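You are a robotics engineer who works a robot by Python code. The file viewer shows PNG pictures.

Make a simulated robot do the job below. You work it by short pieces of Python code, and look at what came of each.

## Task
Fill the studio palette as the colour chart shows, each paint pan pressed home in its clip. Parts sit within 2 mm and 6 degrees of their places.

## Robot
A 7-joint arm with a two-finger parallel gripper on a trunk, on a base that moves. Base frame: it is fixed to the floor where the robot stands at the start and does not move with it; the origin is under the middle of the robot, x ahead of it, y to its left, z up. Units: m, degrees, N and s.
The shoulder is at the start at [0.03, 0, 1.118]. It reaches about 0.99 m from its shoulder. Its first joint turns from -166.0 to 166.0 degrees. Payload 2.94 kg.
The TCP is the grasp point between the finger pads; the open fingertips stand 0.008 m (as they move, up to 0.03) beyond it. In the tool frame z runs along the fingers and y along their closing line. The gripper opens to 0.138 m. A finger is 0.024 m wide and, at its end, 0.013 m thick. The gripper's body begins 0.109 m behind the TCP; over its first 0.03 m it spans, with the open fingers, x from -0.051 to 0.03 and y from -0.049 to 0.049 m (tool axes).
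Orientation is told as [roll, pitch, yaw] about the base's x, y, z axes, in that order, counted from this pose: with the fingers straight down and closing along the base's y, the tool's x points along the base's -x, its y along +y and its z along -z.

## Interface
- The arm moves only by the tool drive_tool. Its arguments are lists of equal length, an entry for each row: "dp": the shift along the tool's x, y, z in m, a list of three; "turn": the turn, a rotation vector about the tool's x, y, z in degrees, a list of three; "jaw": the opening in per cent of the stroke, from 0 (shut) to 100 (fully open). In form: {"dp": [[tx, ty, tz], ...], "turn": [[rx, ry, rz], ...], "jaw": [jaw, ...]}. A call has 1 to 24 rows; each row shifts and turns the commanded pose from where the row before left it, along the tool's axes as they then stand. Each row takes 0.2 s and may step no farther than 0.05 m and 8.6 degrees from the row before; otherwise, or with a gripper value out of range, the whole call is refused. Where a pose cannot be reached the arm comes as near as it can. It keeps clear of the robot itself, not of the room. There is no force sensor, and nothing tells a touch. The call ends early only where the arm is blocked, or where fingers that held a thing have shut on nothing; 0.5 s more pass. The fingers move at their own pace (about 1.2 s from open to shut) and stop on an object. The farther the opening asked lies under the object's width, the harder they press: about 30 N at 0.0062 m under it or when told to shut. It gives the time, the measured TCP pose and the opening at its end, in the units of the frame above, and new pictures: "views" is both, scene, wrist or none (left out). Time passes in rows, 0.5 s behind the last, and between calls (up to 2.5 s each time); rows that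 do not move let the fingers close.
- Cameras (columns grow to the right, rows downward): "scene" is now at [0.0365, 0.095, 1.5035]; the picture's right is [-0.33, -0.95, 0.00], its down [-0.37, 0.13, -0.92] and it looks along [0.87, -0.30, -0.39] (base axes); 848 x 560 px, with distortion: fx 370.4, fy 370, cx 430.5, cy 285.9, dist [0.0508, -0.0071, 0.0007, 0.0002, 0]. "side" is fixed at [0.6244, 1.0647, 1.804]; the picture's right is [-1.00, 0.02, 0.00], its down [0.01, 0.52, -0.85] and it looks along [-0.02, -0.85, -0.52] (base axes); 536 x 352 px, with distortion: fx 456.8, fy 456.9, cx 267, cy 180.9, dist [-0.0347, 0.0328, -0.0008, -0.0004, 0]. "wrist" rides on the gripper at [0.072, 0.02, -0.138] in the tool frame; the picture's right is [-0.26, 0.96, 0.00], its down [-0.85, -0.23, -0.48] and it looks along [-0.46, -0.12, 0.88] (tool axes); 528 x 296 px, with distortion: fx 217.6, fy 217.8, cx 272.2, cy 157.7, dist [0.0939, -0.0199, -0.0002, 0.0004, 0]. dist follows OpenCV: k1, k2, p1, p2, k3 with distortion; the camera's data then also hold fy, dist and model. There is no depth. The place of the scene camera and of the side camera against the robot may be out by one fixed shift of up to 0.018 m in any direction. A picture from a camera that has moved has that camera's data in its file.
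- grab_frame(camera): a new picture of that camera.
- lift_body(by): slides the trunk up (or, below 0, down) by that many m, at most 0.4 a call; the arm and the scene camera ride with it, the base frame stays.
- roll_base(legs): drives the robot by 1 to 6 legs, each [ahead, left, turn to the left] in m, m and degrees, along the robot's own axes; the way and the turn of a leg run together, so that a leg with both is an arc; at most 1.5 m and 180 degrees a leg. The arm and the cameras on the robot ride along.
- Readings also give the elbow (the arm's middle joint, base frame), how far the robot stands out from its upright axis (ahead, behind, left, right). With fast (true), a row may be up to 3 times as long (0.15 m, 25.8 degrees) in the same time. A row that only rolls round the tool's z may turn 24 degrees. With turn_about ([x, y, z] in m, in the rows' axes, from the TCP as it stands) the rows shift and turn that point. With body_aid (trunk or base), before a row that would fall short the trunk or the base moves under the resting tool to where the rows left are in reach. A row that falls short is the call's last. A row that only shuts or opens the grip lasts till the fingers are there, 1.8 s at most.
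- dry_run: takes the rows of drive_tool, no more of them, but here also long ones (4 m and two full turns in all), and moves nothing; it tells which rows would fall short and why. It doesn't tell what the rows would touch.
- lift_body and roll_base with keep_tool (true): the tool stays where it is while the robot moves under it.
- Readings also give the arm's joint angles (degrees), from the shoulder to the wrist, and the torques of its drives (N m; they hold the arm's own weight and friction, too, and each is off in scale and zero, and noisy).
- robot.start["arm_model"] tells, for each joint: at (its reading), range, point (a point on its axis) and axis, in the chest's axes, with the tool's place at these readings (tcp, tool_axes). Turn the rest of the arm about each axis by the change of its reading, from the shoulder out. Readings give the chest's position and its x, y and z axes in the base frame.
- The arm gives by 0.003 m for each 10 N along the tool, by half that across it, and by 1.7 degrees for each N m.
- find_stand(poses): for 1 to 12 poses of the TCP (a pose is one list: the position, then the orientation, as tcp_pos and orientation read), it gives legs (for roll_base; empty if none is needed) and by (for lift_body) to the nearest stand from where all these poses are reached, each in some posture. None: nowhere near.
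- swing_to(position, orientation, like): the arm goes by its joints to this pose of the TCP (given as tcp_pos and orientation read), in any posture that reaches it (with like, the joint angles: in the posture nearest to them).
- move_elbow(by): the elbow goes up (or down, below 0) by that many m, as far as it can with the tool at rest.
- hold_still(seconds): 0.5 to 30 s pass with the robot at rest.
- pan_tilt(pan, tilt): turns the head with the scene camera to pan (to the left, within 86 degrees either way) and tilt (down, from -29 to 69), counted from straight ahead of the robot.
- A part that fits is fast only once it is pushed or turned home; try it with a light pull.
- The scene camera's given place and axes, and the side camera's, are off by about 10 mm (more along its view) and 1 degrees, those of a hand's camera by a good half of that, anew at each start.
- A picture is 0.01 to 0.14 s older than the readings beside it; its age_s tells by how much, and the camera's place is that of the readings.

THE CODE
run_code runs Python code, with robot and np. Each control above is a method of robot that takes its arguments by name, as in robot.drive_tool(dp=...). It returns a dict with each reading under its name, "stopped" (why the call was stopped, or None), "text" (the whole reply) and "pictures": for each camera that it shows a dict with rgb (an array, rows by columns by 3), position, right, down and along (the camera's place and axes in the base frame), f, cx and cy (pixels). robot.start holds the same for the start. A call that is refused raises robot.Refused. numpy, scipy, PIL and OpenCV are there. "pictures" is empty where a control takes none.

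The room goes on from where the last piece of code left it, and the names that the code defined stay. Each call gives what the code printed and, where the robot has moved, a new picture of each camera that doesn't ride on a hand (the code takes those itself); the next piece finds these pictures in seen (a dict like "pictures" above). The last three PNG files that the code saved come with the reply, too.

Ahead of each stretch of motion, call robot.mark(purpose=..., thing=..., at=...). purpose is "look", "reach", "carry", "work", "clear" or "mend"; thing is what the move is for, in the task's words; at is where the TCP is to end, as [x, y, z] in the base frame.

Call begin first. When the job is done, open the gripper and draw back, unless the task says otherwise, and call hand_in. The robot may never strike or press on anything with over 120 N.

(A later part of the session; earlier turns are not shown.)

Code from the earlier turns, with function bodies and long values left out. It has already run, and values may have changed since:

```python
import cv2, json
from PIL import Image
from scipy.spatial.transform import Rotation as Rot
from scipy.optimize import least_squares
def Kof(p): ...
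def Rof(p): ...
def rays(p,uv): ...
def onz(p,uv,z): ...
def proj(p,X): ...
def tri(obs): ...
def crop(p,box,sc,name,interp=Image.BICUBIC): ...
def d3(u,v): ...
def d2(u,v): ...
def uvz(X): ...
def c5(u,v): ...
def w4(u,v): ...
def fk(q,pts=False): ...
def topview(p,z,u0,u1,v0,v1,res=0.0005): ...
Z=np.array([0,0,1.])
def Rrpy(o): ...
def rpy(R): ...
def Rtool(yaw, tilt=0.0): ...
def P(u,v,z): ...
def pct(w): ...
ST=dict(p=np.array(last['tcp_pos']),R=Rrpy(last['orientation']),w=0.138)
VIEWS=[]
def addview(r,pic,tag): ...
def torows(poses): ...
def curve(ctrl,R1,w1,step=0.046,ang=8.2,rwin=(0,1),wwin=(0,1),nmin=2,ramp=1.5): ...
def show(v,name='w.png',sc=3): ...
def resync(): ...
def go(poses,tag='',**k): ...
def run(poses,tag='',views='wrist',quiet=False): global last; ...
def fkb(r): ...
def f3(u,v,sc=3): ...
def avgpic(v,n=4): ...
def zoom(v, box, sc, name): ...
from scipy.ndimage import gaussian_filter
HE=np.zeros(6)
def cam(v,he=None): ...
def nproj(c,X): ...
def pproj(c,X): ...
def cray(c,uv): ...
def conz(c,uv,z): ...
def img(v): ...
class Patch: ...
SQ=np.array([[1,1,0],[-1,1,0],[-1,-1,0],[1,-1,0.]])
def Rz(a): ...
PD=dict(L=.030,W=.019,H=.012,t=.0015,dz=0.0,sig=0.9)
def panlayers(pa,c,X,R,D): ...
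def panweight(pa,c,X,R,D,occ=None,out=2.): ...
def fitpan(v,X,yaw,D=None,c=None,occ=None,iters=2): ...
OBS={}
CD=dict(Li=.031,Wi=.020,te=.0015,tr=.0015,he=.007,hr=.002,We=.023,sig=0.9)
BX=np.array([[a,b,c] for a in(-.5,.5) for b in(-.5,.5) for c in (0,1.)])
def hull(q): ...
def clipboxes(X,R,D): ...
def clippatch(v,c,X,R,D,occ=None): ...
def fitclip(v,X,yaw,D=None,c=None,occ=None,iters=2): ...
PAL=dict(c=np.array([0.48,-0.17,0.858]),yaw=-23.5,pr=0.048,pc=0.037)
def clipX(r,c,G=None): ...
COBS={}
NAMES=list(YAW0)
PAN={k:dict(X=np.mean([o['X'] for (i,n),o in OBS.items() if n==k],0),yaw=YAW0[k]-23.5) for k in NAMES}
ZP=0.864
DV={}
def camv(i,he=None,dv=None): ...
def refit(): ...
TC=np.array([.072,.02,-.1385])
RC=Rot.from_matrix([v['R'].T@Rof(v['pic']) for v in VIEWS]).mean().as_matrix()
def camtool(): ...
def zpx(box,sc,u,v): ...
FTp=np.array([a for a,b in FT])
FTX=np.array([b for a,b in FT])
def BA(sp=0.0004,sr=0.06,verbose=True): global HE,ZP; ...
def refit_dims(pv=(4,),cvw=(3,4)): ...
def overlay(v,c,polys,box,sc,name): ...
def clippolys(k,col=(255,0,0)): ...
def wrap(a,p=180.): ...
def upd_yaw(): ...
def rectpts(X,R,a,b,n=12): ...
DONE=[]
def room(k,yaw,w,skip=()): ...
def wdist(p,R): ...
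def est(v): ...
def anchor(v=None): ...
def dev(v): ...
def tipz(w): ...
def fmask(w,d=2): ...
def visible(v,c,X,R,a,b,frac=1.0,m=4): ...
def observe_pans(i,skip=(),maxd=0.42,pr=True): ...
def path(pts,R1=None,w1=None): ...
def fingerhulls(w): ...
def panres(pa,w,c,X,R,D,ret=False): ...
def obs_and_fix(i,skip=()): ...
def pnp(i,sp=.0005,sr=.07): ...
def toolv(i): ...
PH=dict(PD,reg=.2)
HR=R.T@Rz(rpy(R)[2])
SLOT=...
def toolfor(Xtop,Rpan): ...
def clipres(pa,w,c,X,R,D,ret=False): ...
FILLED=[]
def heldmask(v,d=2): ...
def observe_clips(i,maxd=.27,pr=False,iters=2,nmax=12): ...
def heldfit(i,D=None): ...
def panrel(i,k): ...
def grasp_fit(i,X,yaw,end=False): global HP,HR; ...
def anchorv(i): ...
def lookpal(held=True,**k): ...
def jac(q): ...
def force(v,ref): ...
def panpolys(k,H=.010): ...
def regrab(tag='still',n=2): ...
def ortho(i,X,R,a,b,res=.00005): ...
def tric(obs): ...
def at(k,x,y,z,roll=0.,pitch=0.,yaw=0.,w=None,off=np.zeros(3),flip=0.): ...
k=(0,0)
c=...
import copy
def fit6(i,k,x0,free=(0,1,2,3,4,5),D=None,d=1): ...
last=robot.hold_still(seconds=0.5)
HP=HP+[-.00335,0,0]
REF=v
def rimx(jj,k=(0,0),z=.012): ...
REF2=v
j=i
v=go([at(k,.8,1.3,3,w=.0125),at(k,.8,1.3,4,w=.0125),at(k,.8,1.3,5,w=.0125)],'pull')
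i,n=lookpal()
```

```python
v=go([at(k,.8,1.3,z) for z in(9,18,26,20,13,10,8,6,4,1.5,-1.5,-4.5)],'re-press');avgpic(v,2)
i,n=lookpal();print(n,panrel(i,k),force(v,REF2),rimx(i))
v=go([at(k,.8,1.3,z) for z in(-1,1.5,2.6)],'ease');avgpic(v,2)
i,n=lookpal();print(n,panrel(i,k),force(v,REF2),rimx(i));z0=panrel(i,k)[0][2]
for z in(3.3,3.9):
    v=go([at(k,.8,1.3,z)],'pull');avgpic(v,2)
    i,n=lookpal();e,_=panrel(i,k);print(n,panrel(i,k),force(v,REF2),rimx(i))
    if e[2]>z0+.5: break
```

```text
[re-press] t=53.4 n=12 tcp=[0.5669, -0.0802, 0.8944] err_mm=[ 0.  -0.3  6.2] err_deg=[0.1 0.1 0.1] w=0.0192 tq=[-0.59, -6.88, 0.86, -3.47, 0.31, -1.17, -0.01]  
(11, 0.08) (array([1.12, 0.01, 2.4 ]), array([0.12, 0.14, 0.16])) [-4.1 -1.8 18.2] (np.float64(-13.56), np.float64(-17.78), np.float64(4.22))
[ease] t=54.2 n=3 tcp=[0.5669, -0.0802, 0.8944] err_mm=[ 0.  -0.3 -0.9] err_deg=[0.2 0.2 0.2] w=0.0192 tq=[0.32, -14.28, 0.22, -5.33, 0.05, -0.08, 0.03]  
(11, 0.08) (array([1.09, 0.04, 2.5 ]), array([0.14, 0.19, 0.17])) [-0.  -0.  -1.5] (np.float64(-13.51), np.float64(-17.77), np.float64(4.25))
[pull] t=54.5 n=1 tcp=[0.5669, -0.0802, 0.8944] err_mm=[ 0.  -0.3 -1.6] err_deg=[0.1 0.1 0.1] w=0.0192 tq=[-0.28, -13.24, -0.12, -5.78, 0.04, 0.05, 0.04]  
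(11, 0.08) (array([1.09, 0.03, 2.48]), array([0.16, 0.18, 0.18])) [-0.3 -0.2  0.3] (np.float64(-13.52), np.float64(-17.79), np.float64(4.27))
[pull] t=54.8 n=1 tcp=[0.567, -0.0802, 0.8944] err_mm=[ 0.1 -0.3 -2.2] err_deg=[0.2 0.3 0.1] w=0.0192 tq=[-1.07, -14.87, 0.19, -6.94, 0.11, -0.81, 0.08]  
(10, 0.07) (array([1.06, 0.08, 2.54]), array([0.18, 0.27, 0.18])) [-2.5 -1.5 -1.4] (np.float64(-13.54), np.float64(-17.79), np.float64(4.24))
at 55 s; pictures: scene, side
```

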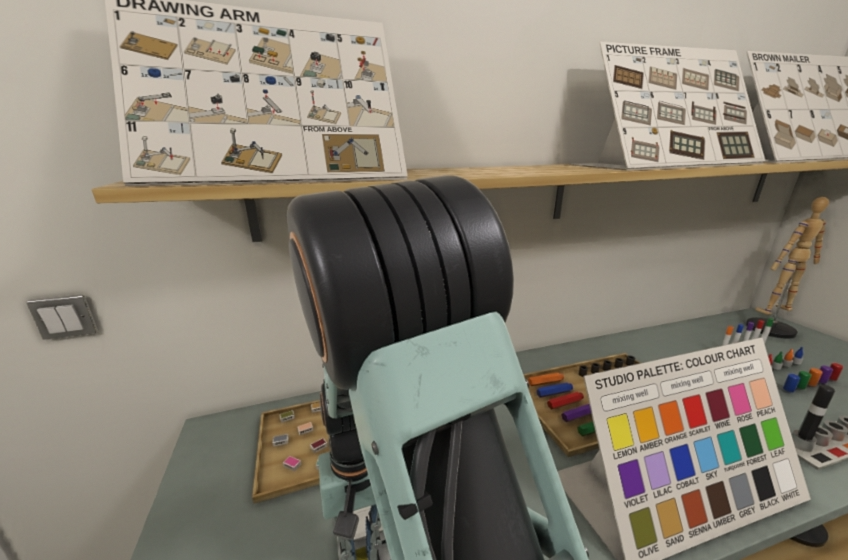

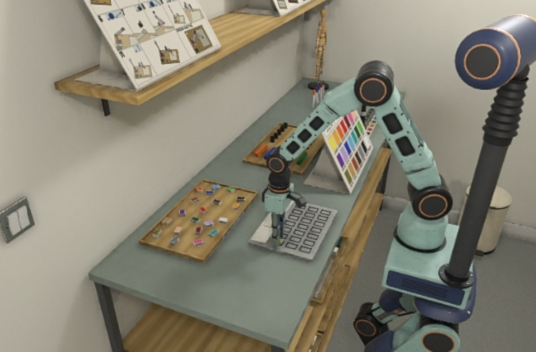

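```python
PH_=.012;PD['H']=PH['H']=.011
def tipz(w): return .030-(w/2-.013)**2/.2
def panrel(i,k):
    p,R=toolv(i);Rp=Rz(PAL['yaw']);Rq=R@HR;bot=p+R@HP-PH_*Rq[:,2];Rr=Rp.T@Rq
    if Rr[0,0]<0: Rr=Rr@Rz(180)
    return (Rp.T@(bot-clipX(*k))*1e3).round(2),Rot.from_matrix(Rr).as_rotvec(degrees=True).round(2)
FLIP=0.
def at(k,x,y,z,roll=0.,pitch=0.,yaw=0.,w=None):
    Rp=Rz(PAL['yaw']);Rq=Rp@Rot.from_euler('xyz',[roll,pitch,yaw],degrees=True).as_matrix()
    p,R=toolfor(clipX(*k)+Rp@np.array([x,y,z])/1e3+PH_*Rq[:,2],Rq@Rz(FLIP));return (p,R,ST['w'] if w is None else w)
fr=[32,37,38,40,41]
off=np.mean([toolv(j)[0]-VIEWS[j]['cp'] for j in fr],0);ro=np.mean([Rot.from_matrix(toolv(j)[1]@VIEWS[j]['cR'].T).as_rotvec() for j in fr],0);print(off*1e3,np.degrees(ro))
ST['p']=ST['p']+off;ST['R']=Rot.from_rotvec(ro).as_matrix()@ST['R']
FILLED.append((0,0))
LONG=dict(turq='turquoise')
def thing(n): return LONG.get(n,n)+' paint pan'
DEPTH=.0052
def grasp_pose(name,yaw_u,tilt=0.,end=False,depth=None,dx=0.):
    """depth: of the fingertip's lowest corner under the pan's top"""
    y0=yaw_u-23.5;y=y0+wrap(PAN[name]['yaw']+(90 if end else 0)-y0);R=Rtool(y,tilt);d=DEPTH if depth is None else depth
    tip=PAN[name]['X']+Z*(.012*np.sin(np.radians(abs(tilt)))-d)+dx*Rz(y)[:,0]
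    return tip-tipz(.03 if end else .019)*R[:,2],R
OFFT=np.zeros(3)
def release(name,w=.0245):
    robot.mark(purpose='clear',thing=thing(name),at=list(ST['p']))
    return go([(ST['p'],ST['R'],w)],'release '+name,quiet=True)
def reach(name,g,R,w=.029,hi=.06):
    robot.mark(purpose='reach',thing=thing(name),at=list(g))
    p0=ST['p'];g=g-OFFT;a=g+.012*Z
    ps=curve([p0+.04*Z,p0+hi*Z,a+hi*Z,a+.04*Z,a],R,w,rwin=(.05,.93),wwin=(.15,.2),ramp=1.8)
    ps+=[(g+.005*Z,R,w),(g,R,w)]
    v=go(ps,'at '+name);avgpic(v,2);return lookgrasp(name)
def lookgrasp(name):
    i=len(VIEWS)-1;v=VIEWS[i];v['occ']=fmask(v['w']);n=obs_and_fix(i,skip=[name]);p,R=toolv(i);X=PAN[name]['X'];ax=np.cross(R[:,1],Z)
    best=min((fitpan(v,X+d*ax,PAN[name]['yaw'],D=PH,c=camv(i),occ=fmask(v['w'],1)) for d in(-.0015,0,.0015)),key=lambda a:a[2])
    print('  pnp',n,'tool-cmd',((p-v['cp'])*1e3).round(1),Rot.from_matrix(R@v['cR'].T).as_rotvec(degrees=True).round(2),'pan-map',((best[0]-X)*1e3).round(1),round(best[1]-PAN[name]['yaw'],1),'e',round(best[2],1),'in tool',(R.T@(best[0]-p)*1e3).round(1))
    v['pan']=best;return i,best
def pic(i,polys=[],box=(600,300,960,620),sc=6): return overlay(VIEWS[i],camv(i),polys,box,sc,None)
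def outline(X,y): return [(X+(SQ*[.015,.0095,0])@Rz(y).T,(255,0,0))]
def save(ims,name='a.png'): Image.fromarray(np.hstack(ims)).save(name)
release('lemon')
g,R=grasp_pose('amber',-86)
i,b=reach('amber',g,R)
show(VIEWS[i]);save([pic(i,outline(b[0],b[1]))])
```

```text
[-0.1128 -1.7371 -0.2347] [0.23   0.0119 0.1964]
[at amber] t=59.2 n=16 tcp=[0.7099, -0.2877, 0.8912] err_mm=[-0.6 -0.   0.2] err_deg=[-0.4  0.  -0.1] w=0.029 tq=[-0.4, -22.05, -2.04, -6.44, -0.01, -0.11, 0.01]  
  pnp (3, 0.11) tool-cmd [ 0.8 -1.  -0.3] [-0.23  0.13 -0.13] pan-map [ 0. -0.  0.] 0.2 e 4.1 in tool [ 0.8 -1.  24.5]
at 59 s; pictures: scene, side, w.png, a.png
```

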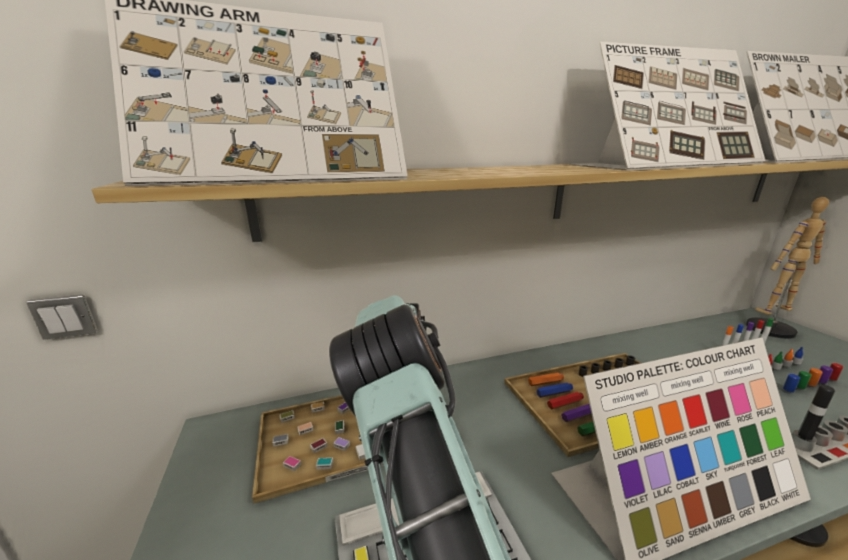

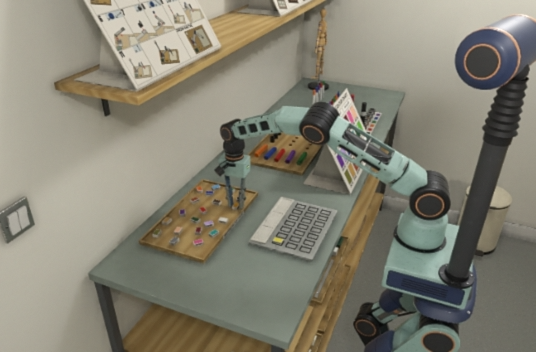

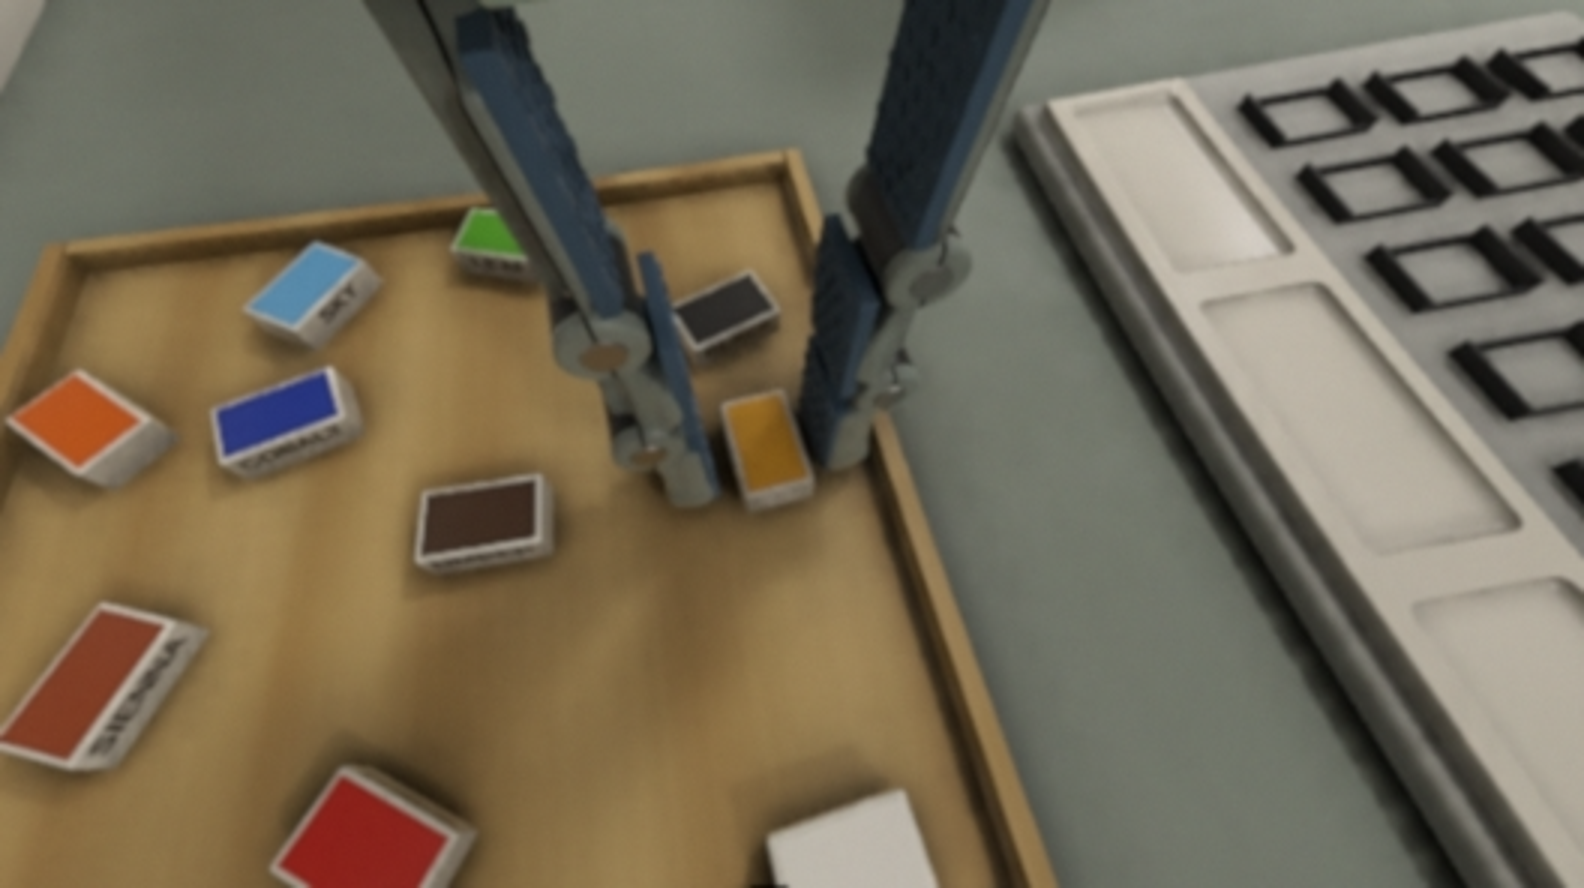

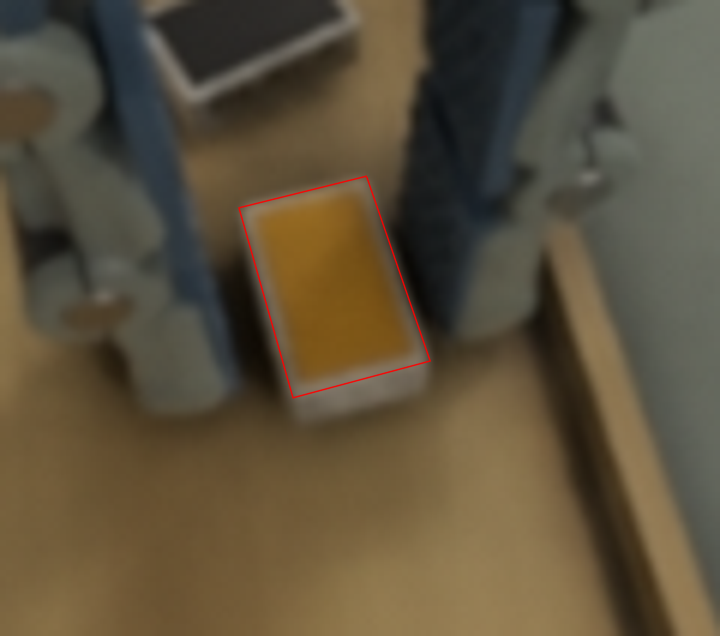

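```python
FOBS={};SEAT=np.array([0.0001,0,.012]);NAMEOF={v_:k_ for k_,v_ in SLOT.items()}
def seatX(k): return clipX(*k)+Rz(PAL['yaw'])@SEAT
def pnp(i,sp=.0007,sr=.08,useF=True):
    a=[(PAN[k]['X'],o['px']) for (j,k),o in OBS.items() if j==i]+[(clipX(*k),o['px']) for (j,k),o in COBS.items() if j==i]
    if useF: a+=[(seatX(k),o['px']) for (j,k),o in FOBS.items() if j==i]
    if not a: return 0
    X=np.array([q[0] for q in a]);px=np.array([q[1] for q in a])
    o=least_squares(lambda d:np.r_[(pproj(camv(i,dv=d),X)-px).ravel()/.12,d[:3]/sp,d[3:]/np.radians(sr)],np.zeros(6),x_scale=1e-3,loss='soft_l1',f_scale=2)
    DV[i]=o.x;return len(a),round(float(np.sqrt(np.mean(o.fun[:-6]**2))*.12),2)
def filledmask(i):
    m=np.zeros((296,528),np.uint8);c=camv(i)
    for k in FILLED:
        B=clipX(*k)+(BX*[.030,.019,.012])@Rz(PAL['yaw']).T
        if (((B-c[0])@c[1])[:,2]<.03).any() or np.abs(nproj(c,B)).max()>1.7: continue
        cv2.fillConvexPoly(m,cv2.convexHull(np.round(pproj(c,B)*16).astype(np.int32)),1,8,4)
    return cv2.dilate(m,np.ones((5,5),np.uint8))>0
PS=dict(PD,reg=1.5)
def observe_filled(i,maxd=.27,nmax=12,pr=False):
    v=VIEWS[i];c=camv(i);p=toolv(i)[0];n=0
    for k in sorted(FILLED,key=lambda k:np.linalg.norm(clipX(*k)-p)):
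        X=seatX(k)
        if np.linalg.norm(X-c[0])>maxd or not visible(v,c,X,Rz(PAL['yaw']),.016,.0105): continue
        X2,y,e=fitpan(v,X,PAL['yaw'],D=PS,c=c,occ=v['occ'])
        if pr: print('   ',NAMEOF[k],(Rz(PAL['yaw']).T@(X2-X)*1e3)[:2].round(2),round(y-PAL['yaw'],1),round(e,1),'cam',(Rz(PAL['yaw']).T@(c[0]-X)*1e3).round())
        if e<16 and np.linalg.norm(X2-X)<.003: FOBS[i,k]=dict(X=X2,e=e,px=pproj(c,X2)[0],yaw=y);n+=1
        if n>=nmax: break
def lookpal(held=True,pr=False,useF=True):
    i=len(VIEWS)-1;v=VIEWS[i];m=fmask(v['w'])|(heldmask(v) if held else False)
    v['occ']=m|filledmask(i);observe_clips(i);pnp(i,useF=False)
    v['occ']=m;observe_filled(i,pr=pr);return i,pnp(i,useF=useF)
def grip(name,end=False,corr=True):
    global HP,HR,FLIP
    i=len(VIEWS)-1;X,y,e=VIEWS[i]['pan'];p,R=toolv(i)
    assert e<11 and np.linalg.norm(X-PAN[name]['X'])<.004,'pan not where expected'
    d=(X-PAN[name]['X'])+GT-p;ax=np.cross(R[:,1],Z);d=.7*((d@ax)*ax+(d@Z)*Z)
    wg=(.030 if end else .019)-.0065
    rows=[(ST['p'],ST['R'],wg)]
    if corr and np.linalg.norm(d)>.0006: rows=[(ST['p']+d,ST['R'],wg+.012),(ST['p']+d,ST['R'],wg)]
    v=go(rows,'grip '+name,quiet=True);avgpic(v,2);v['occ']=fmask(v['w']);j=len(VIEWS)-1
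    if name not in DONE: DONE.append(name)
    n=obs_and_fix(j)
    if len(rows)==1 and (n==0 or n[0]<3):
        c0=camv(i);c1=cam(v);DV[j]=np.r_[c0[0]-c1[0],Rot.from_matrix(c0[1]@c1[1].T).as_rotvec()]
    print('  grip w',v['w'],n,'corr',(d*1e3).round(1),len(rows))
    assert abs(v['w']-(.030 if end else .019))<.0012,'width'
    grasp_fit(j,X,y,end);FLIP=0.;return j
OFFP=np.zeros(3)
def carry(name,hz=9.,hi=.06):
    k=SLOT[name];seat,Rs,_=at(k,0,0,0);robot.mark(purpose='carry',thing=thing(name),at=list(seat))
    hov=at(k,-OFFP[0],-OFFP[1],hz-OFFP[2])[0];a=hov+.005*Z;p0=ST['p']
    ps=curve([p0+.04*Z,p0+hi*Z,a+hi*Z,a+.04*Z,a],Rs,ST['w'],rwin=(.05,.93),ramp=1.8)+[(hov+.001*Z,Rs,ST['w']),(hov,Rs,ST['w'])]
    v=go(ps,'hover '+name,quiet=True);avgpic(v,2);i,n=lookpal(pr=len(FILLED)<3);e,er=panrel(i,k);h=heldfit(i)
    v['off']=e-(np.array([0,0,hz])-OFFP);v['er']=er;v['held']=h
    print('  hover w',v['w'],n,e,er,'off',v['off'].round(2),'held',(h[0]*1e3).round(2),round(h[1],1),round(h[2],1));return i
GT=g
j=grip('amber');i=carry('amber');save([pic(j),pic(i)])
```

```text
grip w 0.0194 (3, 0.07) corr [0.2 0.5 0.2] 1
  in hand [ 0.43 -0.18 24.29] yaw off -0.5 e 6.0 moved 0.21
  hover w 0.0194 (12, 0.08) [ 0.33 -1.    9.49] [-0.12  0.23  0.06] off [ 0.33 -1.    0.49] held [0.03 0.24 0.  ] -0.9 5.5
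at 64 s; pictures: scene, side, a.png
```

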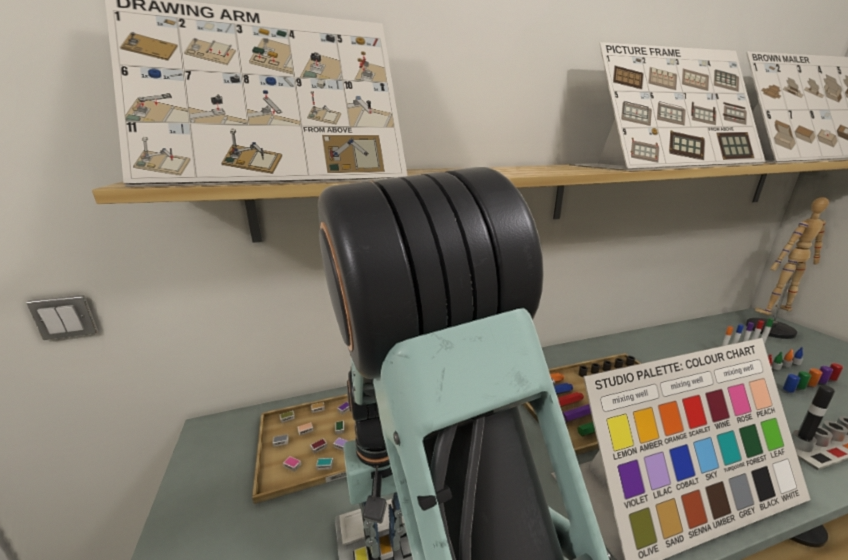

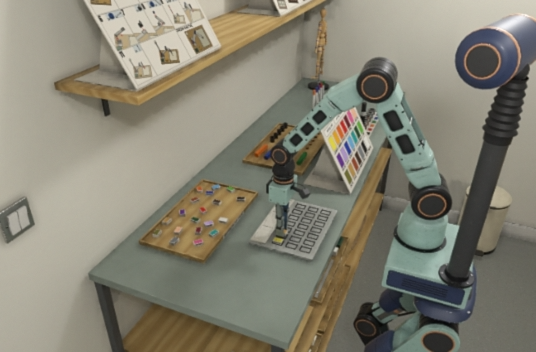

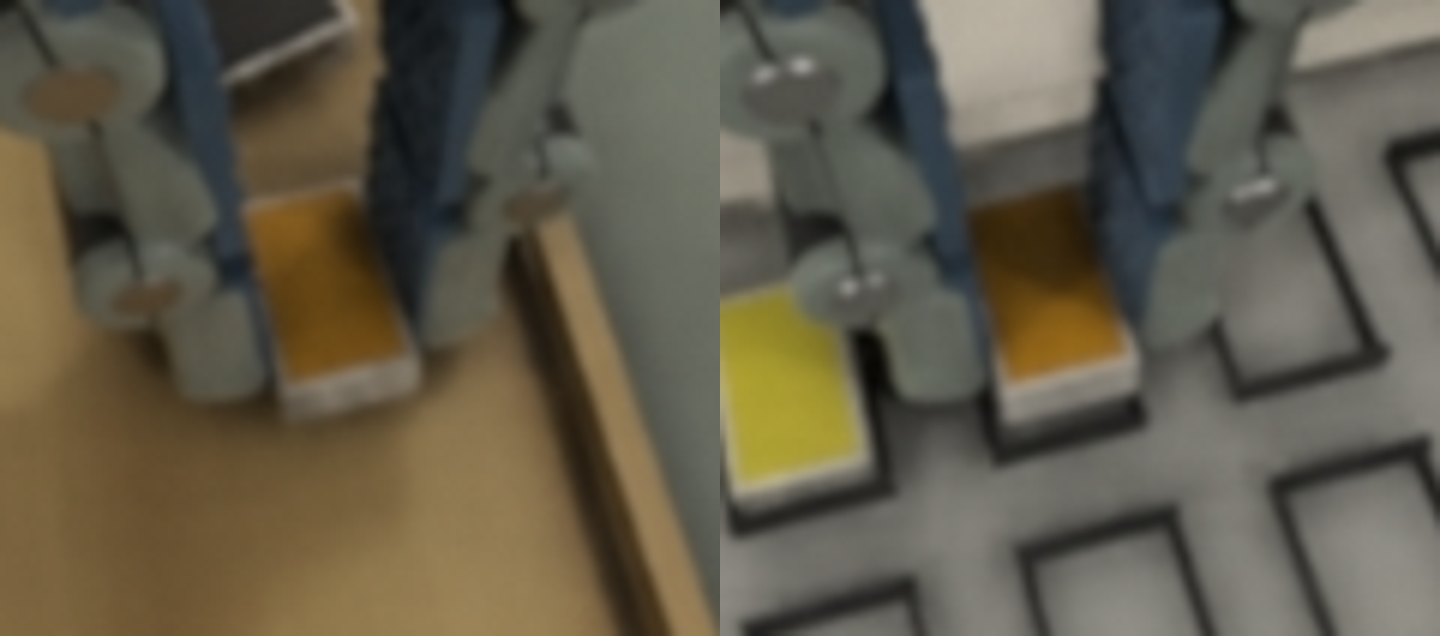

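```python
HP[1]=0.
def press(name,gain=.55,zs=(7,5,3,1,-1.5,-4.5,-6.5)):
    global CX,CY,CZ,REF
    k=SLOT[name];REF=VIEWS[-1];o=OFFP+gain*(REF['off']-OFFP);CX,CY,CZ=-o
    robot.mark(purpose='work',thing=thing(name),at=list(at(k,0,0,0)[0]))
    v=go([at(k,CX,CY,z+CZ) for z in zs],'press '+name,quiet=True);avgpic(v,2);i,n=lookpal();e,er=panrel(i,k)
    print('  press',n,e,er,force(v,REF),rimx(i,k)[2],'cmd',np.round([CX,CY,CZ],2));v['e']=e;return i
def pull(name,zs=(-2,.4,1.4)):
    k=SLOT[name];z0=VIEWS[-1]['e'][2]
    v=go([at(k,CX,CY,z+CZ+z0) for z in zs],'pull '+name,quiet=True);avgpic(v,2);i,n=lookpal();e,er=panrel(i,k)
    print('  pull',n,e,er,force(v,REF),rimx(i,k)[2]);v['e']=e;return i
j=press('amber');save([pic(j)])
```

```text
press (11, 0.1) [ 0.1   0.04 -0.19] [ 0.06  0.07 -0.01] [-2.3 -0.6 17.7] 4.44 cmd [-0.18  0.55 -0.27]
at 65 s; pictures: scene, side, a.png
```

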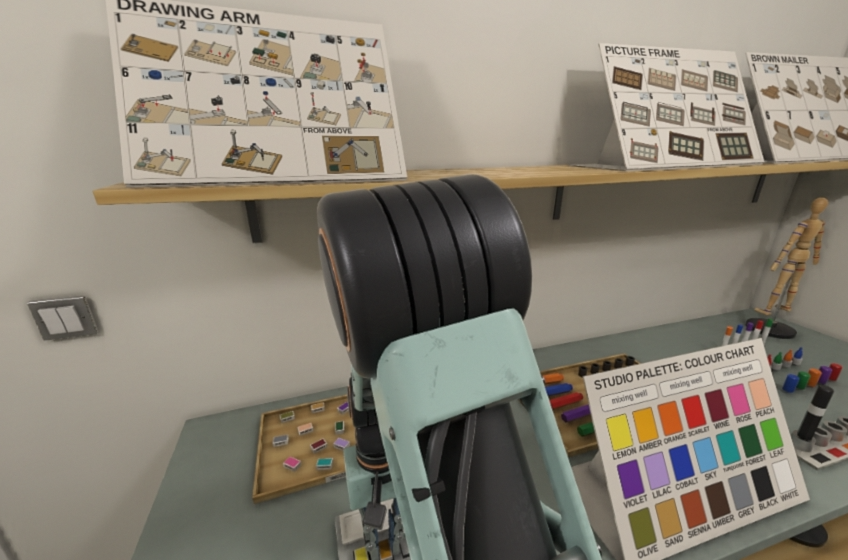

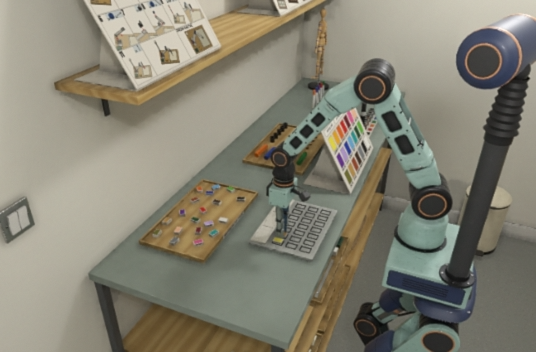

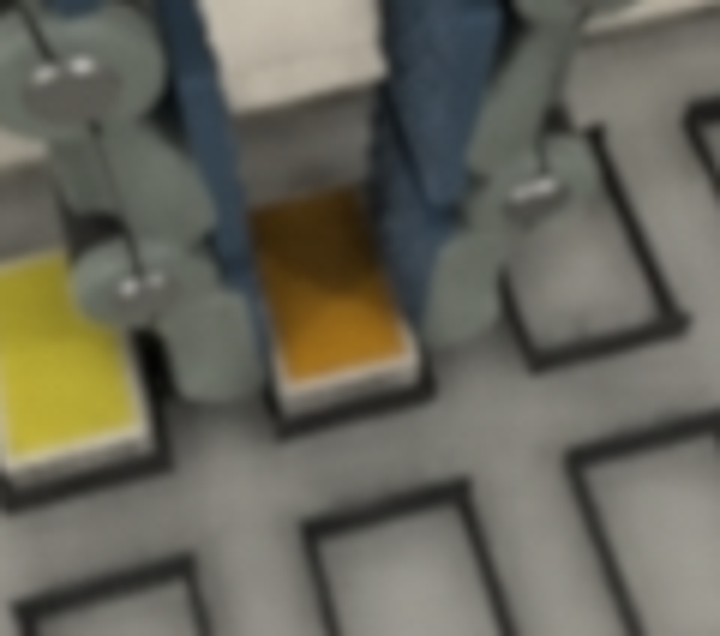

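```python
j=pull('amber',zs=(-2,.5,1.6))
```

```text
pull (12, 0.09) [ 0.11  0.02 -0.22] [ 0.03  0.11 -0.01] [ 1.3 -0.6 -2.2] 4.45
at 66 s; pictures: scene, side
```

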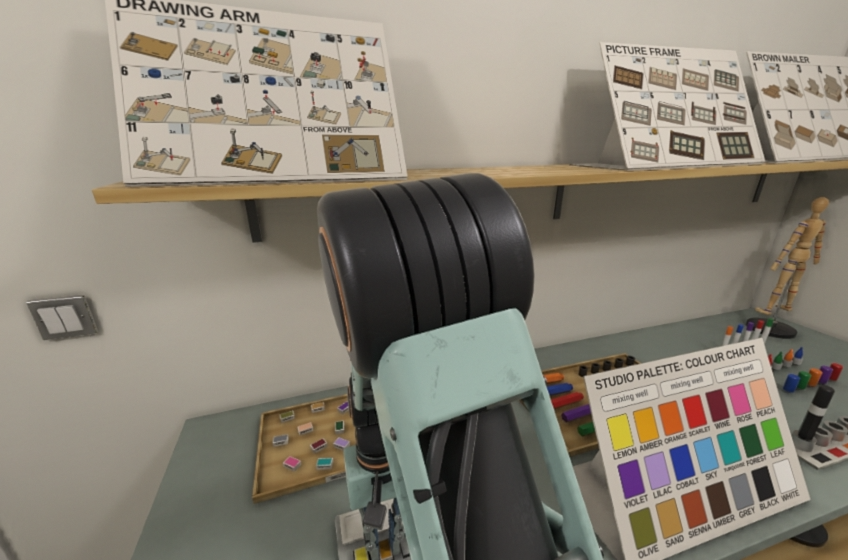

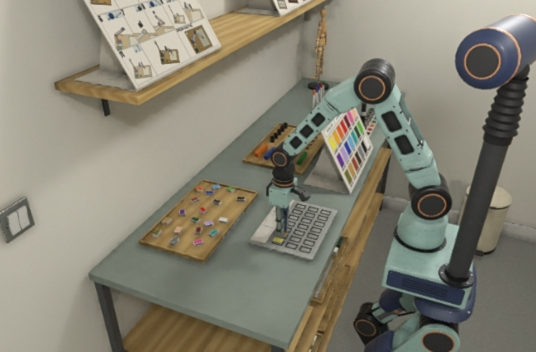

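```python
CUR='amber'
def fetch(name,yaw_u,tilt=0.,end=False,w=None,depth=None,dx=0.,hi=.06):
    global GT,CUR
    if CUR:
        release(CUR);FILLED.append(SLOT[CUR]);CUR=None
    GT,R=grasp_pose(name,yaw_u,tilt,end,depth,dx)
    return reach(name,GT,R,w or(.040 if end else .029),hi)
def seat_it(name,hi=.06):
    global CUR
    a=grip(name);HP[1]=0.;b=carry(name,hi=hi);v=VIEWS[b]
    assert abs(v['w']-.019)<.001 and np.linalg.norm(v['held'][0])<.0008 and np.abs(v['off']).max()<3,'check hover'
    c=press(name);e=VIEWS[c]['e'];save([pic(a,sc=4),pic(b,sc=4),pic(c,sc=4)])
    assert e[2]<.9,'not down'
    d=pull(name,zs=(-2,.5,1.6))
    assert VIEWS[d]['e'][2]-e[2]<.45,'came free'
    CUR=name;print(name,'holds; t',last['time_s']);return d
fetch('black',19);d=seat_it('black');show(VIEWS[d],sc=2)
```

```text
[at black] t=69.1 n=11 tcp=[0.6948, -0.3321, 0.8902] err_mm=[-0.2  0.7 -0.8] err_deg=[-0.1  0.1 -0.1] w=0.0288 tq=[-0.34, -21.8, -0.29, -6.75, -0.05, -0.1, 0.09]  
  pnp (5, 0.23) tool-cmd [-1.2 -1.6 -0.9] [-0.25  0.1  -0.06] pan-map [0.1 0.  0. ] -0.3 e 5.2 in tool [-1.2  1.8 23.8]
  grip w 0.0194 (5, 0.26) corr [ 0.8 -0.1  0.6] 2
  in hand [-0.26 -0.04 24.56] yaw off -0.9 e 4.5 moved 0.09
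  hover w 0.0194 (7, 0.1) [-0.21 -0.98  8.81] [-0.4   0.04  0.01] off [-0.21 -0.98 -0.19] held [ 0.02 -0.    0.  ] -0.7 3.2
  press (8, 0.25) [ 0.69  0.16 -1.75] [ 0.04 -0.05 -0.01] [-1.2  2.  15.8] 1.77 cmd [0.12 0.54 0.1 ]
  pull (8, 0.25) [ 0.65  0.09 -1.63] [-0.22 -0.   -0.04] [ 1.1 -0.8 -3.4] 1.72
black holds; t 74.9
at 75 s; pictures: scene, side, a.png, w.png
```

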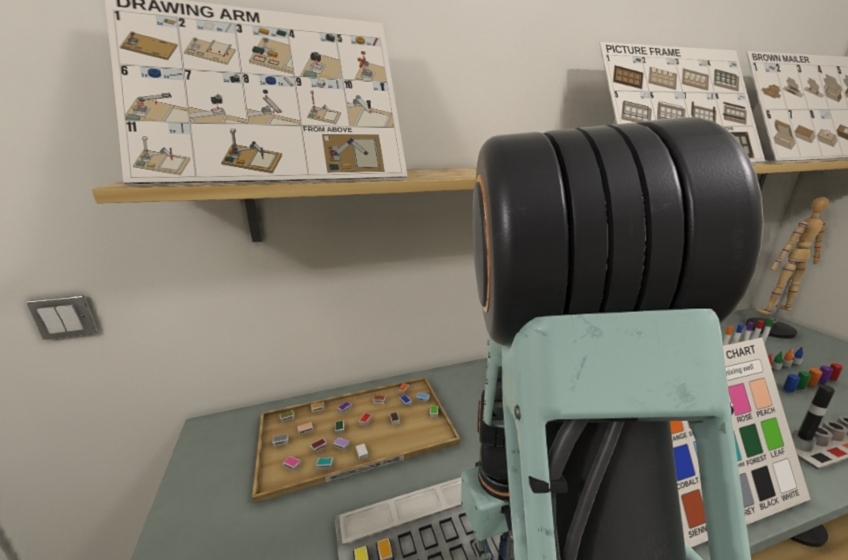

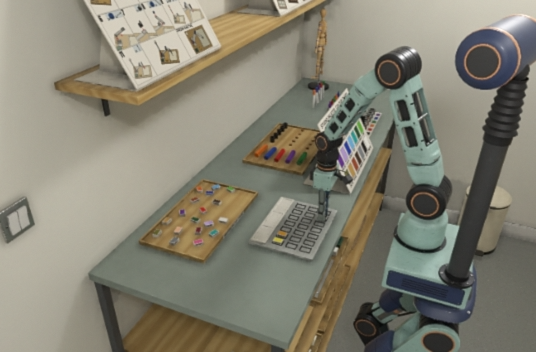

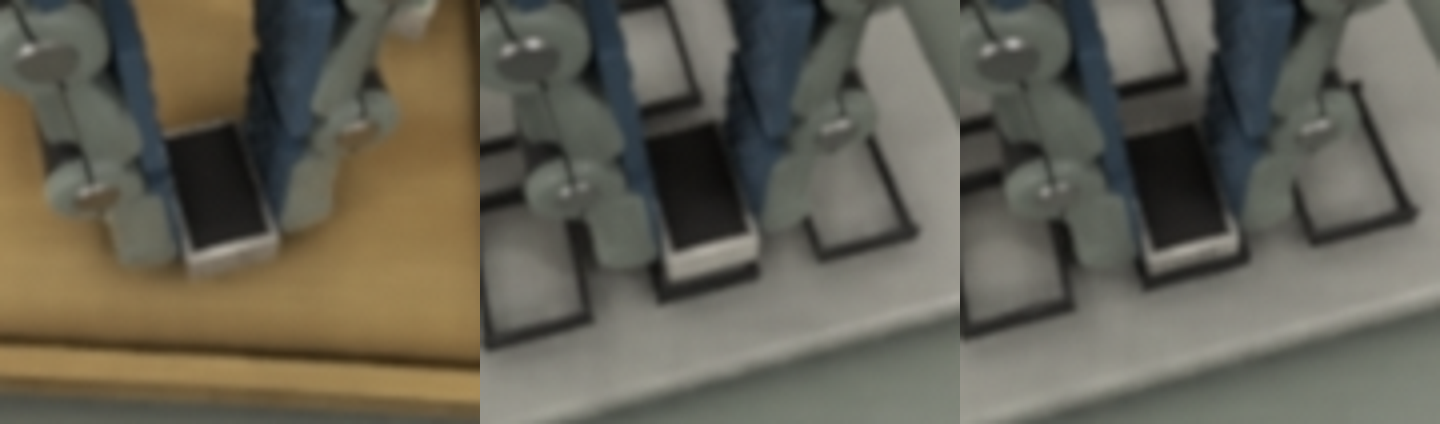

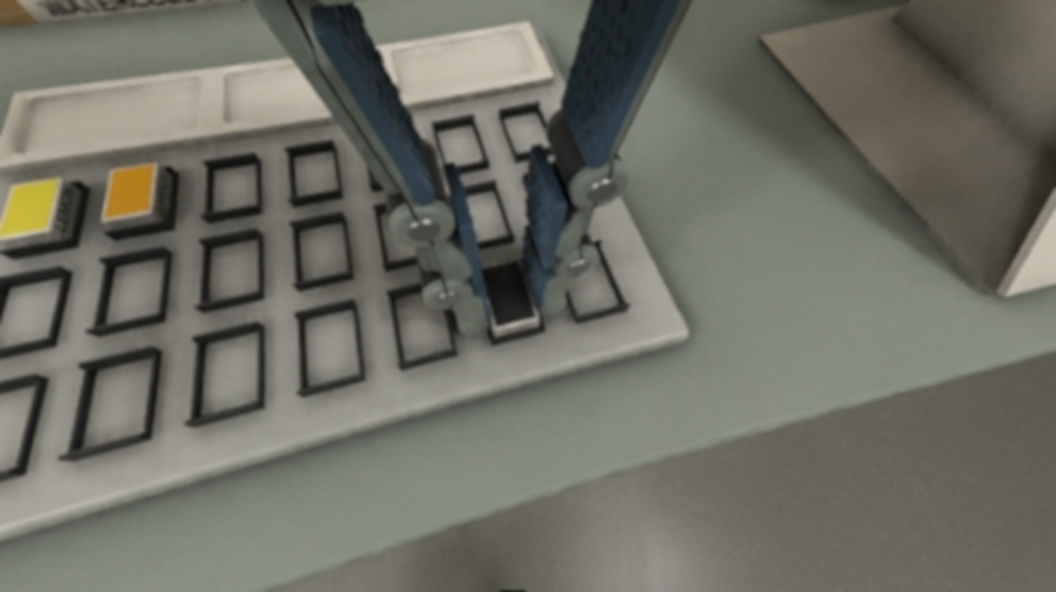

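```python
i=len(VIEWS)-1;v=VIEWS[i]
m=fmask(v['w'])|heldmask(v);v['occ']=m|filledmask(i);observe_clips(i,maxd=.32,nmax=20);print(pnp(i,useF=False),DV[i]*1e3,panrel(i,SLOT['black']))
observe_clips(i,maxd=.32,nmax=20,pr=True)
v['occ']=m;observe_filled(i,maxd=.33,pr=True)
for kk in[(0,0),(0,1)]: print(fit6(i,kk,[0,0,11,0,0,0],(0,2),D=PS))
pl=[]
for kk in[(0,0),(0,1)]:
    pl+=[(clipX(*kk)+.010*Z+(SQ*[.015,.0095,0])@Rz(PAL['yaw']).T,(0,0,255))]
save([pic(i,pl+clippolys((0,2)),box=(0,210,420,420),sc=11)])
```

```text
(7, 0.09) [ 0.0589 -0.4176 -1.6768  0.2266  2.1018  0.5865] (array([ 0.73,  0.19, -1.78]), array([-0.24,  0.09, -0.06]))
(2, 3) [-0.05  0.06] 7.9
(1, 3) [-0.03  0.05] 7.2
(2, 2) [-0.05 -0.04] 9.1
(1, 2) [ 0.1  -0.04] 7.7
(0, 2) [0.12 0.06] 6.0
(2, 1) [-0.12 -0.02] 11.3
(1, 1) [ 0.14 -0.03] 9.9
    amber [-0.73 -0.89] -0.3 4.7 cam [-171. -128.  161.]
(array([ 0.65, 10.9 ]), np.float64(4.2))
(array([ 0.59, 10.83]), np.float64(4.2))
at 75 s; pictures: a.png
```

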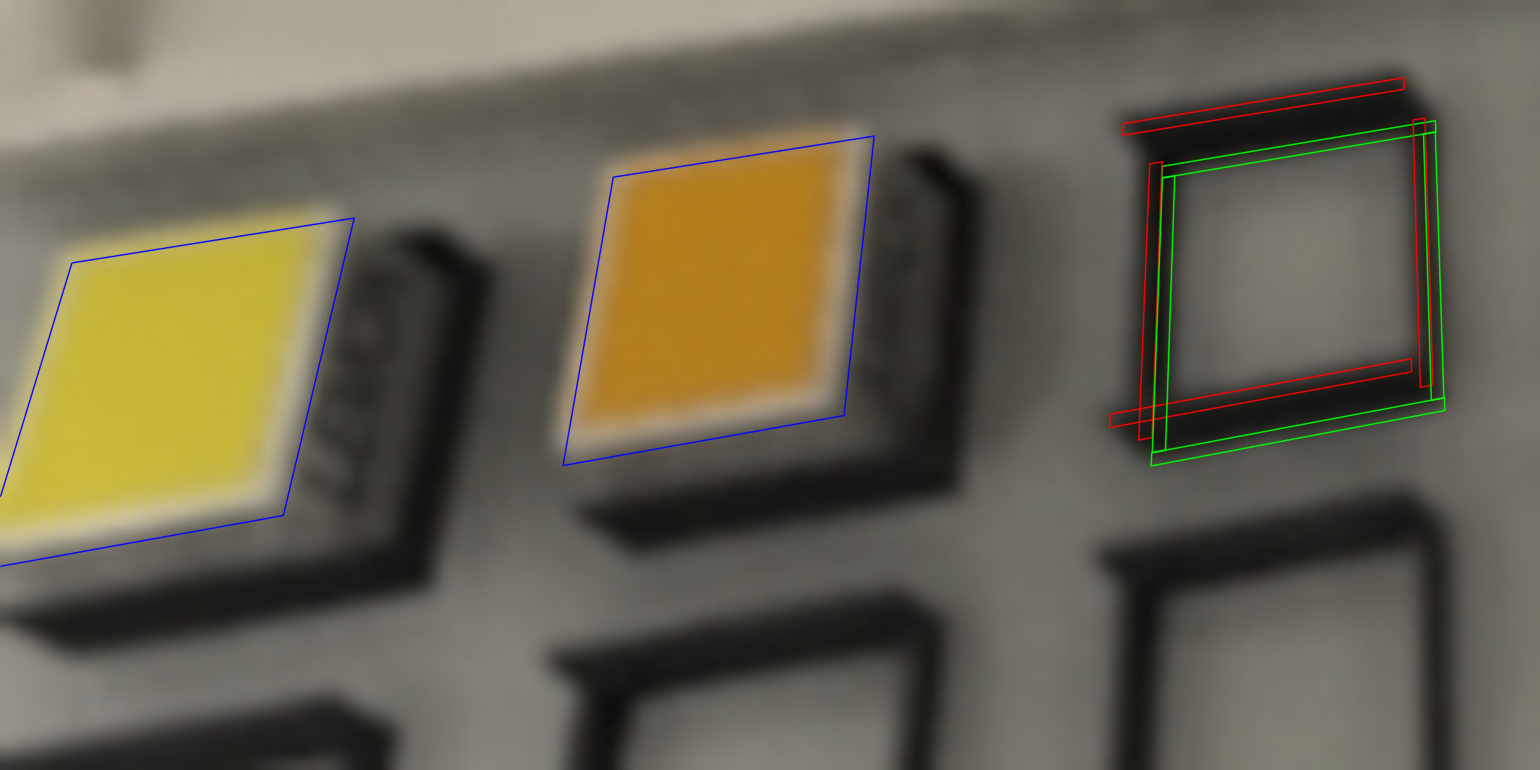

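```python
def BA(sp=0.0007,sr=0.08,verbose=True,views=None):
    global HE,ZP,SEAT
    vs=sorted({i for i,_ in OBS}|{i for i,_ in COBS}|{i for i,_ in FOBS});vs=[i for i in vs if views is None or i in views]
    x0=np.r_[HE,ZP,PAL['c'],np.radians(PAL['yaw']),PAL['pr'],PAL['pc'],np.concatenate([PAN[k]['X'][:2] for k in NAMES]),SEAT,np.concatenate([DV.get(i,np.zeros(6)) for i in vs])]
    dat=[]
    for i in vs:
        a=[(NAMES.index(k),o['px']) for (j,k),o in OBS.items() if j==i];b=[(k+(0,),o['px']) for (j,k),o in COBS.items() if j==i]+[(k+(1,),o['px']) for (j,k),o in FOBS.items() if j==i]
        dat.append((np.array([q[0] for q in a],int),np.array([q[0] for q in b],float).reshape(-1,3),np.array([q[1] for q in a+b]),VIEWS[i]['pic']['position'],Rof(VIEWS[i]['pic'])))
    def f(x,parts=False):
        pans=np.c_[x[13:55].reshape(-1,2),np.full(21,x[6])];Rp=Rz(np.degrees(x[10]));dv=x[58:].reshape(-1,6);out=[]
        Rh=Rot.from_rotvec(x[3:6]).as_matrix();Rd=Rot.from_rotvec(dv[:,3:]).as_matrix()
        for n,(ia,kc,px,p0,R_) in enumerate(dat):
            X=np.vstack([pans[ia],x[7:10]+(np.c_[(1-kc[:,0])*x[11],(3-kc[:,1])*x[12],0*kc[:,0]]+kc[:,2:]*x[55:58])@Rp.T])
            out.append((pproj((p0+R_@x[:3]+dv[n,:3],Rd[n]@R_@Rh),X)-px).ravel())
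        if parts: return out
        ft=(pproj((TC+RC@x[:3],RC@Rh),FTX)-FTp).ravel()
        return np.r_[np.concatenate(out)/0.15,ft/.5,x[:3]/.005,x[3:6]/np.radians(.6),(x[13:58]-x0[13:58])/.02,(dv/np.r_[[sp]*3,[np.radians(sr)]*3]).ravel()]
    o=least_squares(f,x0,x_scale=1e-3,loss='soft_l1',f_scale=2,max_nfev=12);x=o.x
    HE=x[:6].copy();ZP=x[6];PAL.update(c=x[7:10].copy(),yaw=float(np.degrees(x[10])),pr=float(x[11]),pc=float(x[12]));SEAT=x[55:58].copy()
    for n,k in enumerate(NAMES): PAN[k]['X']=np.r_[x[13+2*n:15+2*n],ZP]
    for n,i in enumerate(vs): DV[i]=x[58+6*n:64+6*n].copy()
    print('HE',HE[:3]*1e3,np.degrees(HE[3:]),'ZP',round(ZP,4),'PAL',PAL,'SEAT',SEAT*1e3)
    if verbose:
        for i,e in zip(vs,f(x,True)): print(i,VIEWS[i]['tag'],len(e)//2,'rms',round(np.sqrt(np.mean(e**2)),2),(DV[i][:3]*1e3).round(2),np.degrees(DV[i][3:]).round(2))
BK=copy.deepcopy((HE,ZP,PAL,PAN,DV,OBS,COBS,FOBS,SEAT,CD))
tags={v['tag']:j for j,v in enumerate(VIEWS)}
KEEP=[0,1,3,4,5,6,8,9,22,30,32,38,40]+[j for j in range(tags['at amber'],len(VIEWS)) if not VIEWS[j]['tag'].startswith(('release','press'))]
for D_ in(OBS,COBS,FOBS):
    for key in [q for q in D_ if q[0] not in KEEP]: del D_[key]
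ja=tags['at amber'];observe_clips(ja,maxd=.36,pr=True);observe_filled(tags['hover black'],maxd=.33,pr=True)
refit_dims(pv=(4,6,ja),cvw=(4,ja,i,tags['hover amber']))
```

```text
(0, 4) [0.89 0.44] 12.5
(0, 5) [0.95 0.73] 11.7
(0, 6) [1.01 1.06] 13.0
    amber [-0.42 -0.7 ] 0.2 3.8 cam [-172. -129.  171.]
    lemon [-0.37 -0.86] 0.9 4.0 cam [-172. -166.  171.]
pan [30.2214 19.1823  1.4155  0.3741  0.9091] 4.030249164206503
clip ['Li', 'Wi', 'te', 'tr', 'he', 'hr', 'We'] [31.1631 20.5907  1.4746  1.1798  5.3668  1.8539 22.646  -0.0056] 9.974715537321837
at 75 s; pictures: none, as the robot has not moved
```

```python
BA(views=KEEP);upd_yaw()
for nm in['amber','black']:
    j=tags['grip '+nm];grasp_fit(j,PAN[nm]['X'],0);HP[1]=0;print(nm,panrel(tags['pull '+nm],SLOT[nm]),panrel(tags['hover '+nm],SLOT[nm]))
for nm in NAMES:
    if nm not in DONE: print(nm,uvz(PAN[nm]['X'])[0,:2],round(PAN[nm]['yaw']+23.5,1),len([1 for q in OBS if q[1]==nm]))
c=camv(ja);print('rim outer',uvz(conz(c,[f3(48,244),f3(800,147)],.864)),'inner',uvz(conz(c,[f3(72,255),f3(785,157)],.864)))
print(tric([(ja,f3(800,147)),(5,f3(1103,120)),(4,f3(1021,238))]),tric([(ja,f3(48,244)),(4,f3(578,84))]))
```

```text
HE [-2.8676 -5.255  -2.406 ] [-0.2068  0.3715  0.3076] ZP 0.8666 PAL {'c': array([ 0.4792, -0.1639,  0.8594]), 'yaw': -23.767152697867434, 'pr': 0.04667721310253402, 'pc': 0.03712225862930772} SEAT [ 0.6467 -0.0111 10.979 ]
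0 start 31 rms 0.11 [-0.04 -1.32 -0.89] [ 0.01 -0.1   0.12]
1 stand 15 rms 0.09 [ 0.87 -0.35 -0.4 ] [-0.04 -0.06  0.06]
3 over palette 30 rms 0.1 [0.22 0.12 0.04] [ 0.   -0.06 -0.01]
4 pre lemon 13 rms 0.1 [ 0.43 -0.07 -0.09] [-0.02  0.14 -0.03]
5 at lemon 5 rms 0.03 [ 0.51 -0.34 -0.03] [ 0.03 -0.03 -0.03]
6 at lemon 7 rms 0.07 [ 0.24  0.04 -0.18] [-0.06 -0.01  0.04]
8 hover lemon 10 rms 0.07 [0.1  0.78 0.68] [0.02 0.   0.04]
9 in lemon 11 rms 0.09 [ 0.49  0.63 -0.46] [ 0.08 -0.04 -0.06]
22 lean lemon 10 rms 0.09 [-1.38  0.81  1.28] [ 0.    0.06 -0.  ]
30 lean 10 rms 0.06 [-0.84 -0.93  0.97] [ 0.01  0.02 -0.03]
32 clear and hover 11 rms 0.07 [0.38 1.06 0.67] [ 0.08 -0.02  0.06]
38 above 11 rms 0.1 [-0.32 -0.85  0.75] [ 0.02 -0.03 -0.01]
40 around 11 rms 0.07 [-0.37  1.09  0.19] [ 0.05 -0.   -0.05]
47 at amber 6 rms 0.06 [ 0.32 -0.46 -0.07] [-0.01  0.03 -0.04]
48 grip amber 3 rms 0.03 [-0.18 -0.31 -0.23] [ 0.01  0.01 -0.04]
49 hover amber 12 rms 0.07 [-0.84 -0.03  1.11] [-0.01  0.02 -0.01]
51 pull amber 12 rms 0.08 [ 0.69  1.09 -0.46] [ 0.03 -0.01 -0.1 ]
53 at black 5 rms 0.05 [-1.13 -0.64 -0.29] [-0.05  0.01  0.02]
54 grip black 5 rms 0.08 [-1.14 -0.12  0.11] [-0.   -0.01  0.02]
55 hover black 9 rms 0.1 [ 1.96  0.27 -1.21] [ 0.05  0.08 -0.01]
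57 pull black 8 rms 0.1 [-0.01 -0.31 -1.53] [0.02 0.07 0.03]
Traceback (most recent call last):
  File "code67", line 2, in <module>
    BA(views=KEEP);upd_yaw()
                   ~~~~~~~^^
  File "code19", line 7, in upd_yaw
    y0=ob[0][0];PAN[k]['yaw']=y0+np.average([wrap(a-y0) for a,b in ob],weights=[b for a,b in ob])
       ~~^^^
IndexError: list index out of range
at 75 s; pictures: none, as the robot has not moved
```

```python
def upd_yaw():
    for k in NAMES:
        ob=[(o['yaw'],1/np.linalg.norm(o['X']-camv(i)[0])**4) for (i,n),o in OBS.items() if n==k]
        if ob and k not in DONE: y0=ob[0][0];PAN[k]['yaw']=y0+np.average([wrap(a-y0) for a,b in ob],weights=[b for a,b in ob])
upd_yaw();PH_=.011;XB=.0005
def base(k): return clipX(*k)+XB*Rz(PAL['yaw'])[:,0]
def panrel(i,k):
    p,R=toolv(i);Rp=Rz(PAL['yaw']);Rq=R@HR;bot=p+R@HP-PH_*Rq[:,2];Rr=Rp.T@Rq
    if Rr[0,0]<0: Rr=Rr@Rz(180)
    return (Rp.T@(bot-base(k))*1e3).round(2),Rot.from_matrix(Rr).as_rotvec(degrees=True).round(2)
def at(k,x,y,z,roll=0.,pitch=0.,yaw=0.,w=None):
    Rp=Rz(PAL['yaw']);Rq=Rp@Rot.from_euler('xyz',[roll,pitch,yaw],degrees=True).as_matrix()
    p,R=toolfor(base(k)+Rp@np.array([x,y,z])/1e3+PH_*Rq[:,2],Rq@Rz(FLIP));return (p,R,ST['w'] if w is None else w)
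for nm in['amber','black']:
    j=tags['grip '+nm];grasp_fit(j,PAN[nm]['X'],0);HP[1]=0;print(nm,panrel(tags['pull '+nm],SLOT[nm]),panrel(tags['hover '+nm],SLOT[nm]))
for nm in NAMES:
    if nm not in DONE: print(nm,uvz(PAN[nm]['X'])[0,:2],round(PAN[nm]['yaw']+23.5,1),len([1 for q in OBS if q[1]==nm]),room(nm,PAN[nm]['yaw'],.029)[:2])
c=camv(ja);print('rim outer',uvz(conz(c,[f3(48,244),f3(800,147)],.864)),'inner',uvz(conz(c,[f3(72,255),f3(785,157)],.864)))
print(tric([(ja,f3(800,147)),(5,f3(1103,120)),(4,f3(1021,238))]),tric([(ja,f3(48,244)),(4,f3(578,84))]))
```

```text
in hand [ 0.42 -0.16 24.46] yaw off -0.4 e 6.0 moved 0.28
amber (array([-0.15, -0.08,  0.32]), array([ 0.05,  0.13, -0.08])) (array([ 0.08, -0.91,  9.99]), array([-0.12,  0.26, -0.01]))
  in hand [-0.15  0.01 24.49] yaw off -0.9 e 4.3 moved 0.12
black (array([ 0.22,  0.12, -0.76]), array([-0.28,  0.04, -0.14])) (array([-0.69, -1.02,  9.83]), array([-0.46,  0.03, -0.06]))
olive [0.9387 0.2688] 99.8 1 (np.float64(26.1), 'peach')
sand [0.9462 0.1975] 91.0 2 (np.float64(26.1), 'peach')
violet [0.9221 0.1346] -57.4 3 (np.float64(22.3), 'sand')
sienna [0.9238 0.0462] 64.1 2 (np.float64(30.4), 'orange')
orange [ 0.9427 -0.0242] -44.6 3 (np.float64(12.1), 'cobalt')
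cobalt [ 0.895  -0.0161] 16.2 7 (np.float64(0.6), 'sky')
sky [ 0.8931 -0.0616] 53.7 7 (np.float64(8.2), 'cobalt')
grey [0.8633 0.2814] 84.8 1 (np.float64(22.1), 'peach')
peach [0.8805 0.2287] -81.1 2 (np.float64(26.1), 'olive')
forest [0.8579 0.1539] -5.8 6 (np.float64(16.0), 'scarlet')
scarlet [0.8627 0.0927] -36.7 3 (np.float64(20.3), 'forest')
umber [0.8422 0.0262] -2.5 6 (np.float64(25.9), 'scarlet')
leaf [ 0.834  -0.0715] -20.9 5 (np.float64(26.5), 'sky')
wine [0.8183 0.2026] -70.9 2 (np.float64(9.5), 'turq')
lilac [0.8046 0.155 ] 46.7 6 (np.float64(8.6), 'forest')
rose [0.7873 0.257 ] 46.9 2 (np.float64(15.7), 'wine')
turq [0.7644 0.1938] 72.4 2 (np.float64(14.3), 'wine')
white [0.7684 0.1165] 5.1 5 (np.float64(10.5), 'lilac')
rim outer [[ 0.9704 -0.0949  0.864 ]
 [ 0.7293 -0.0956  0.864 ]] inner [[ 0.9626 -0.0888  0.864 ]
 [ 0.7357 -0.0917  0.864 ]]
(array([ 0.6324, -0.3766,  0.8662]), [0.2, 0.3, 0.3]) (array([ 0.8455, -0.4571,  0.875 ]), [0.2, 0.2])
at 75 s; pictures: none, as the robot has not moved
```

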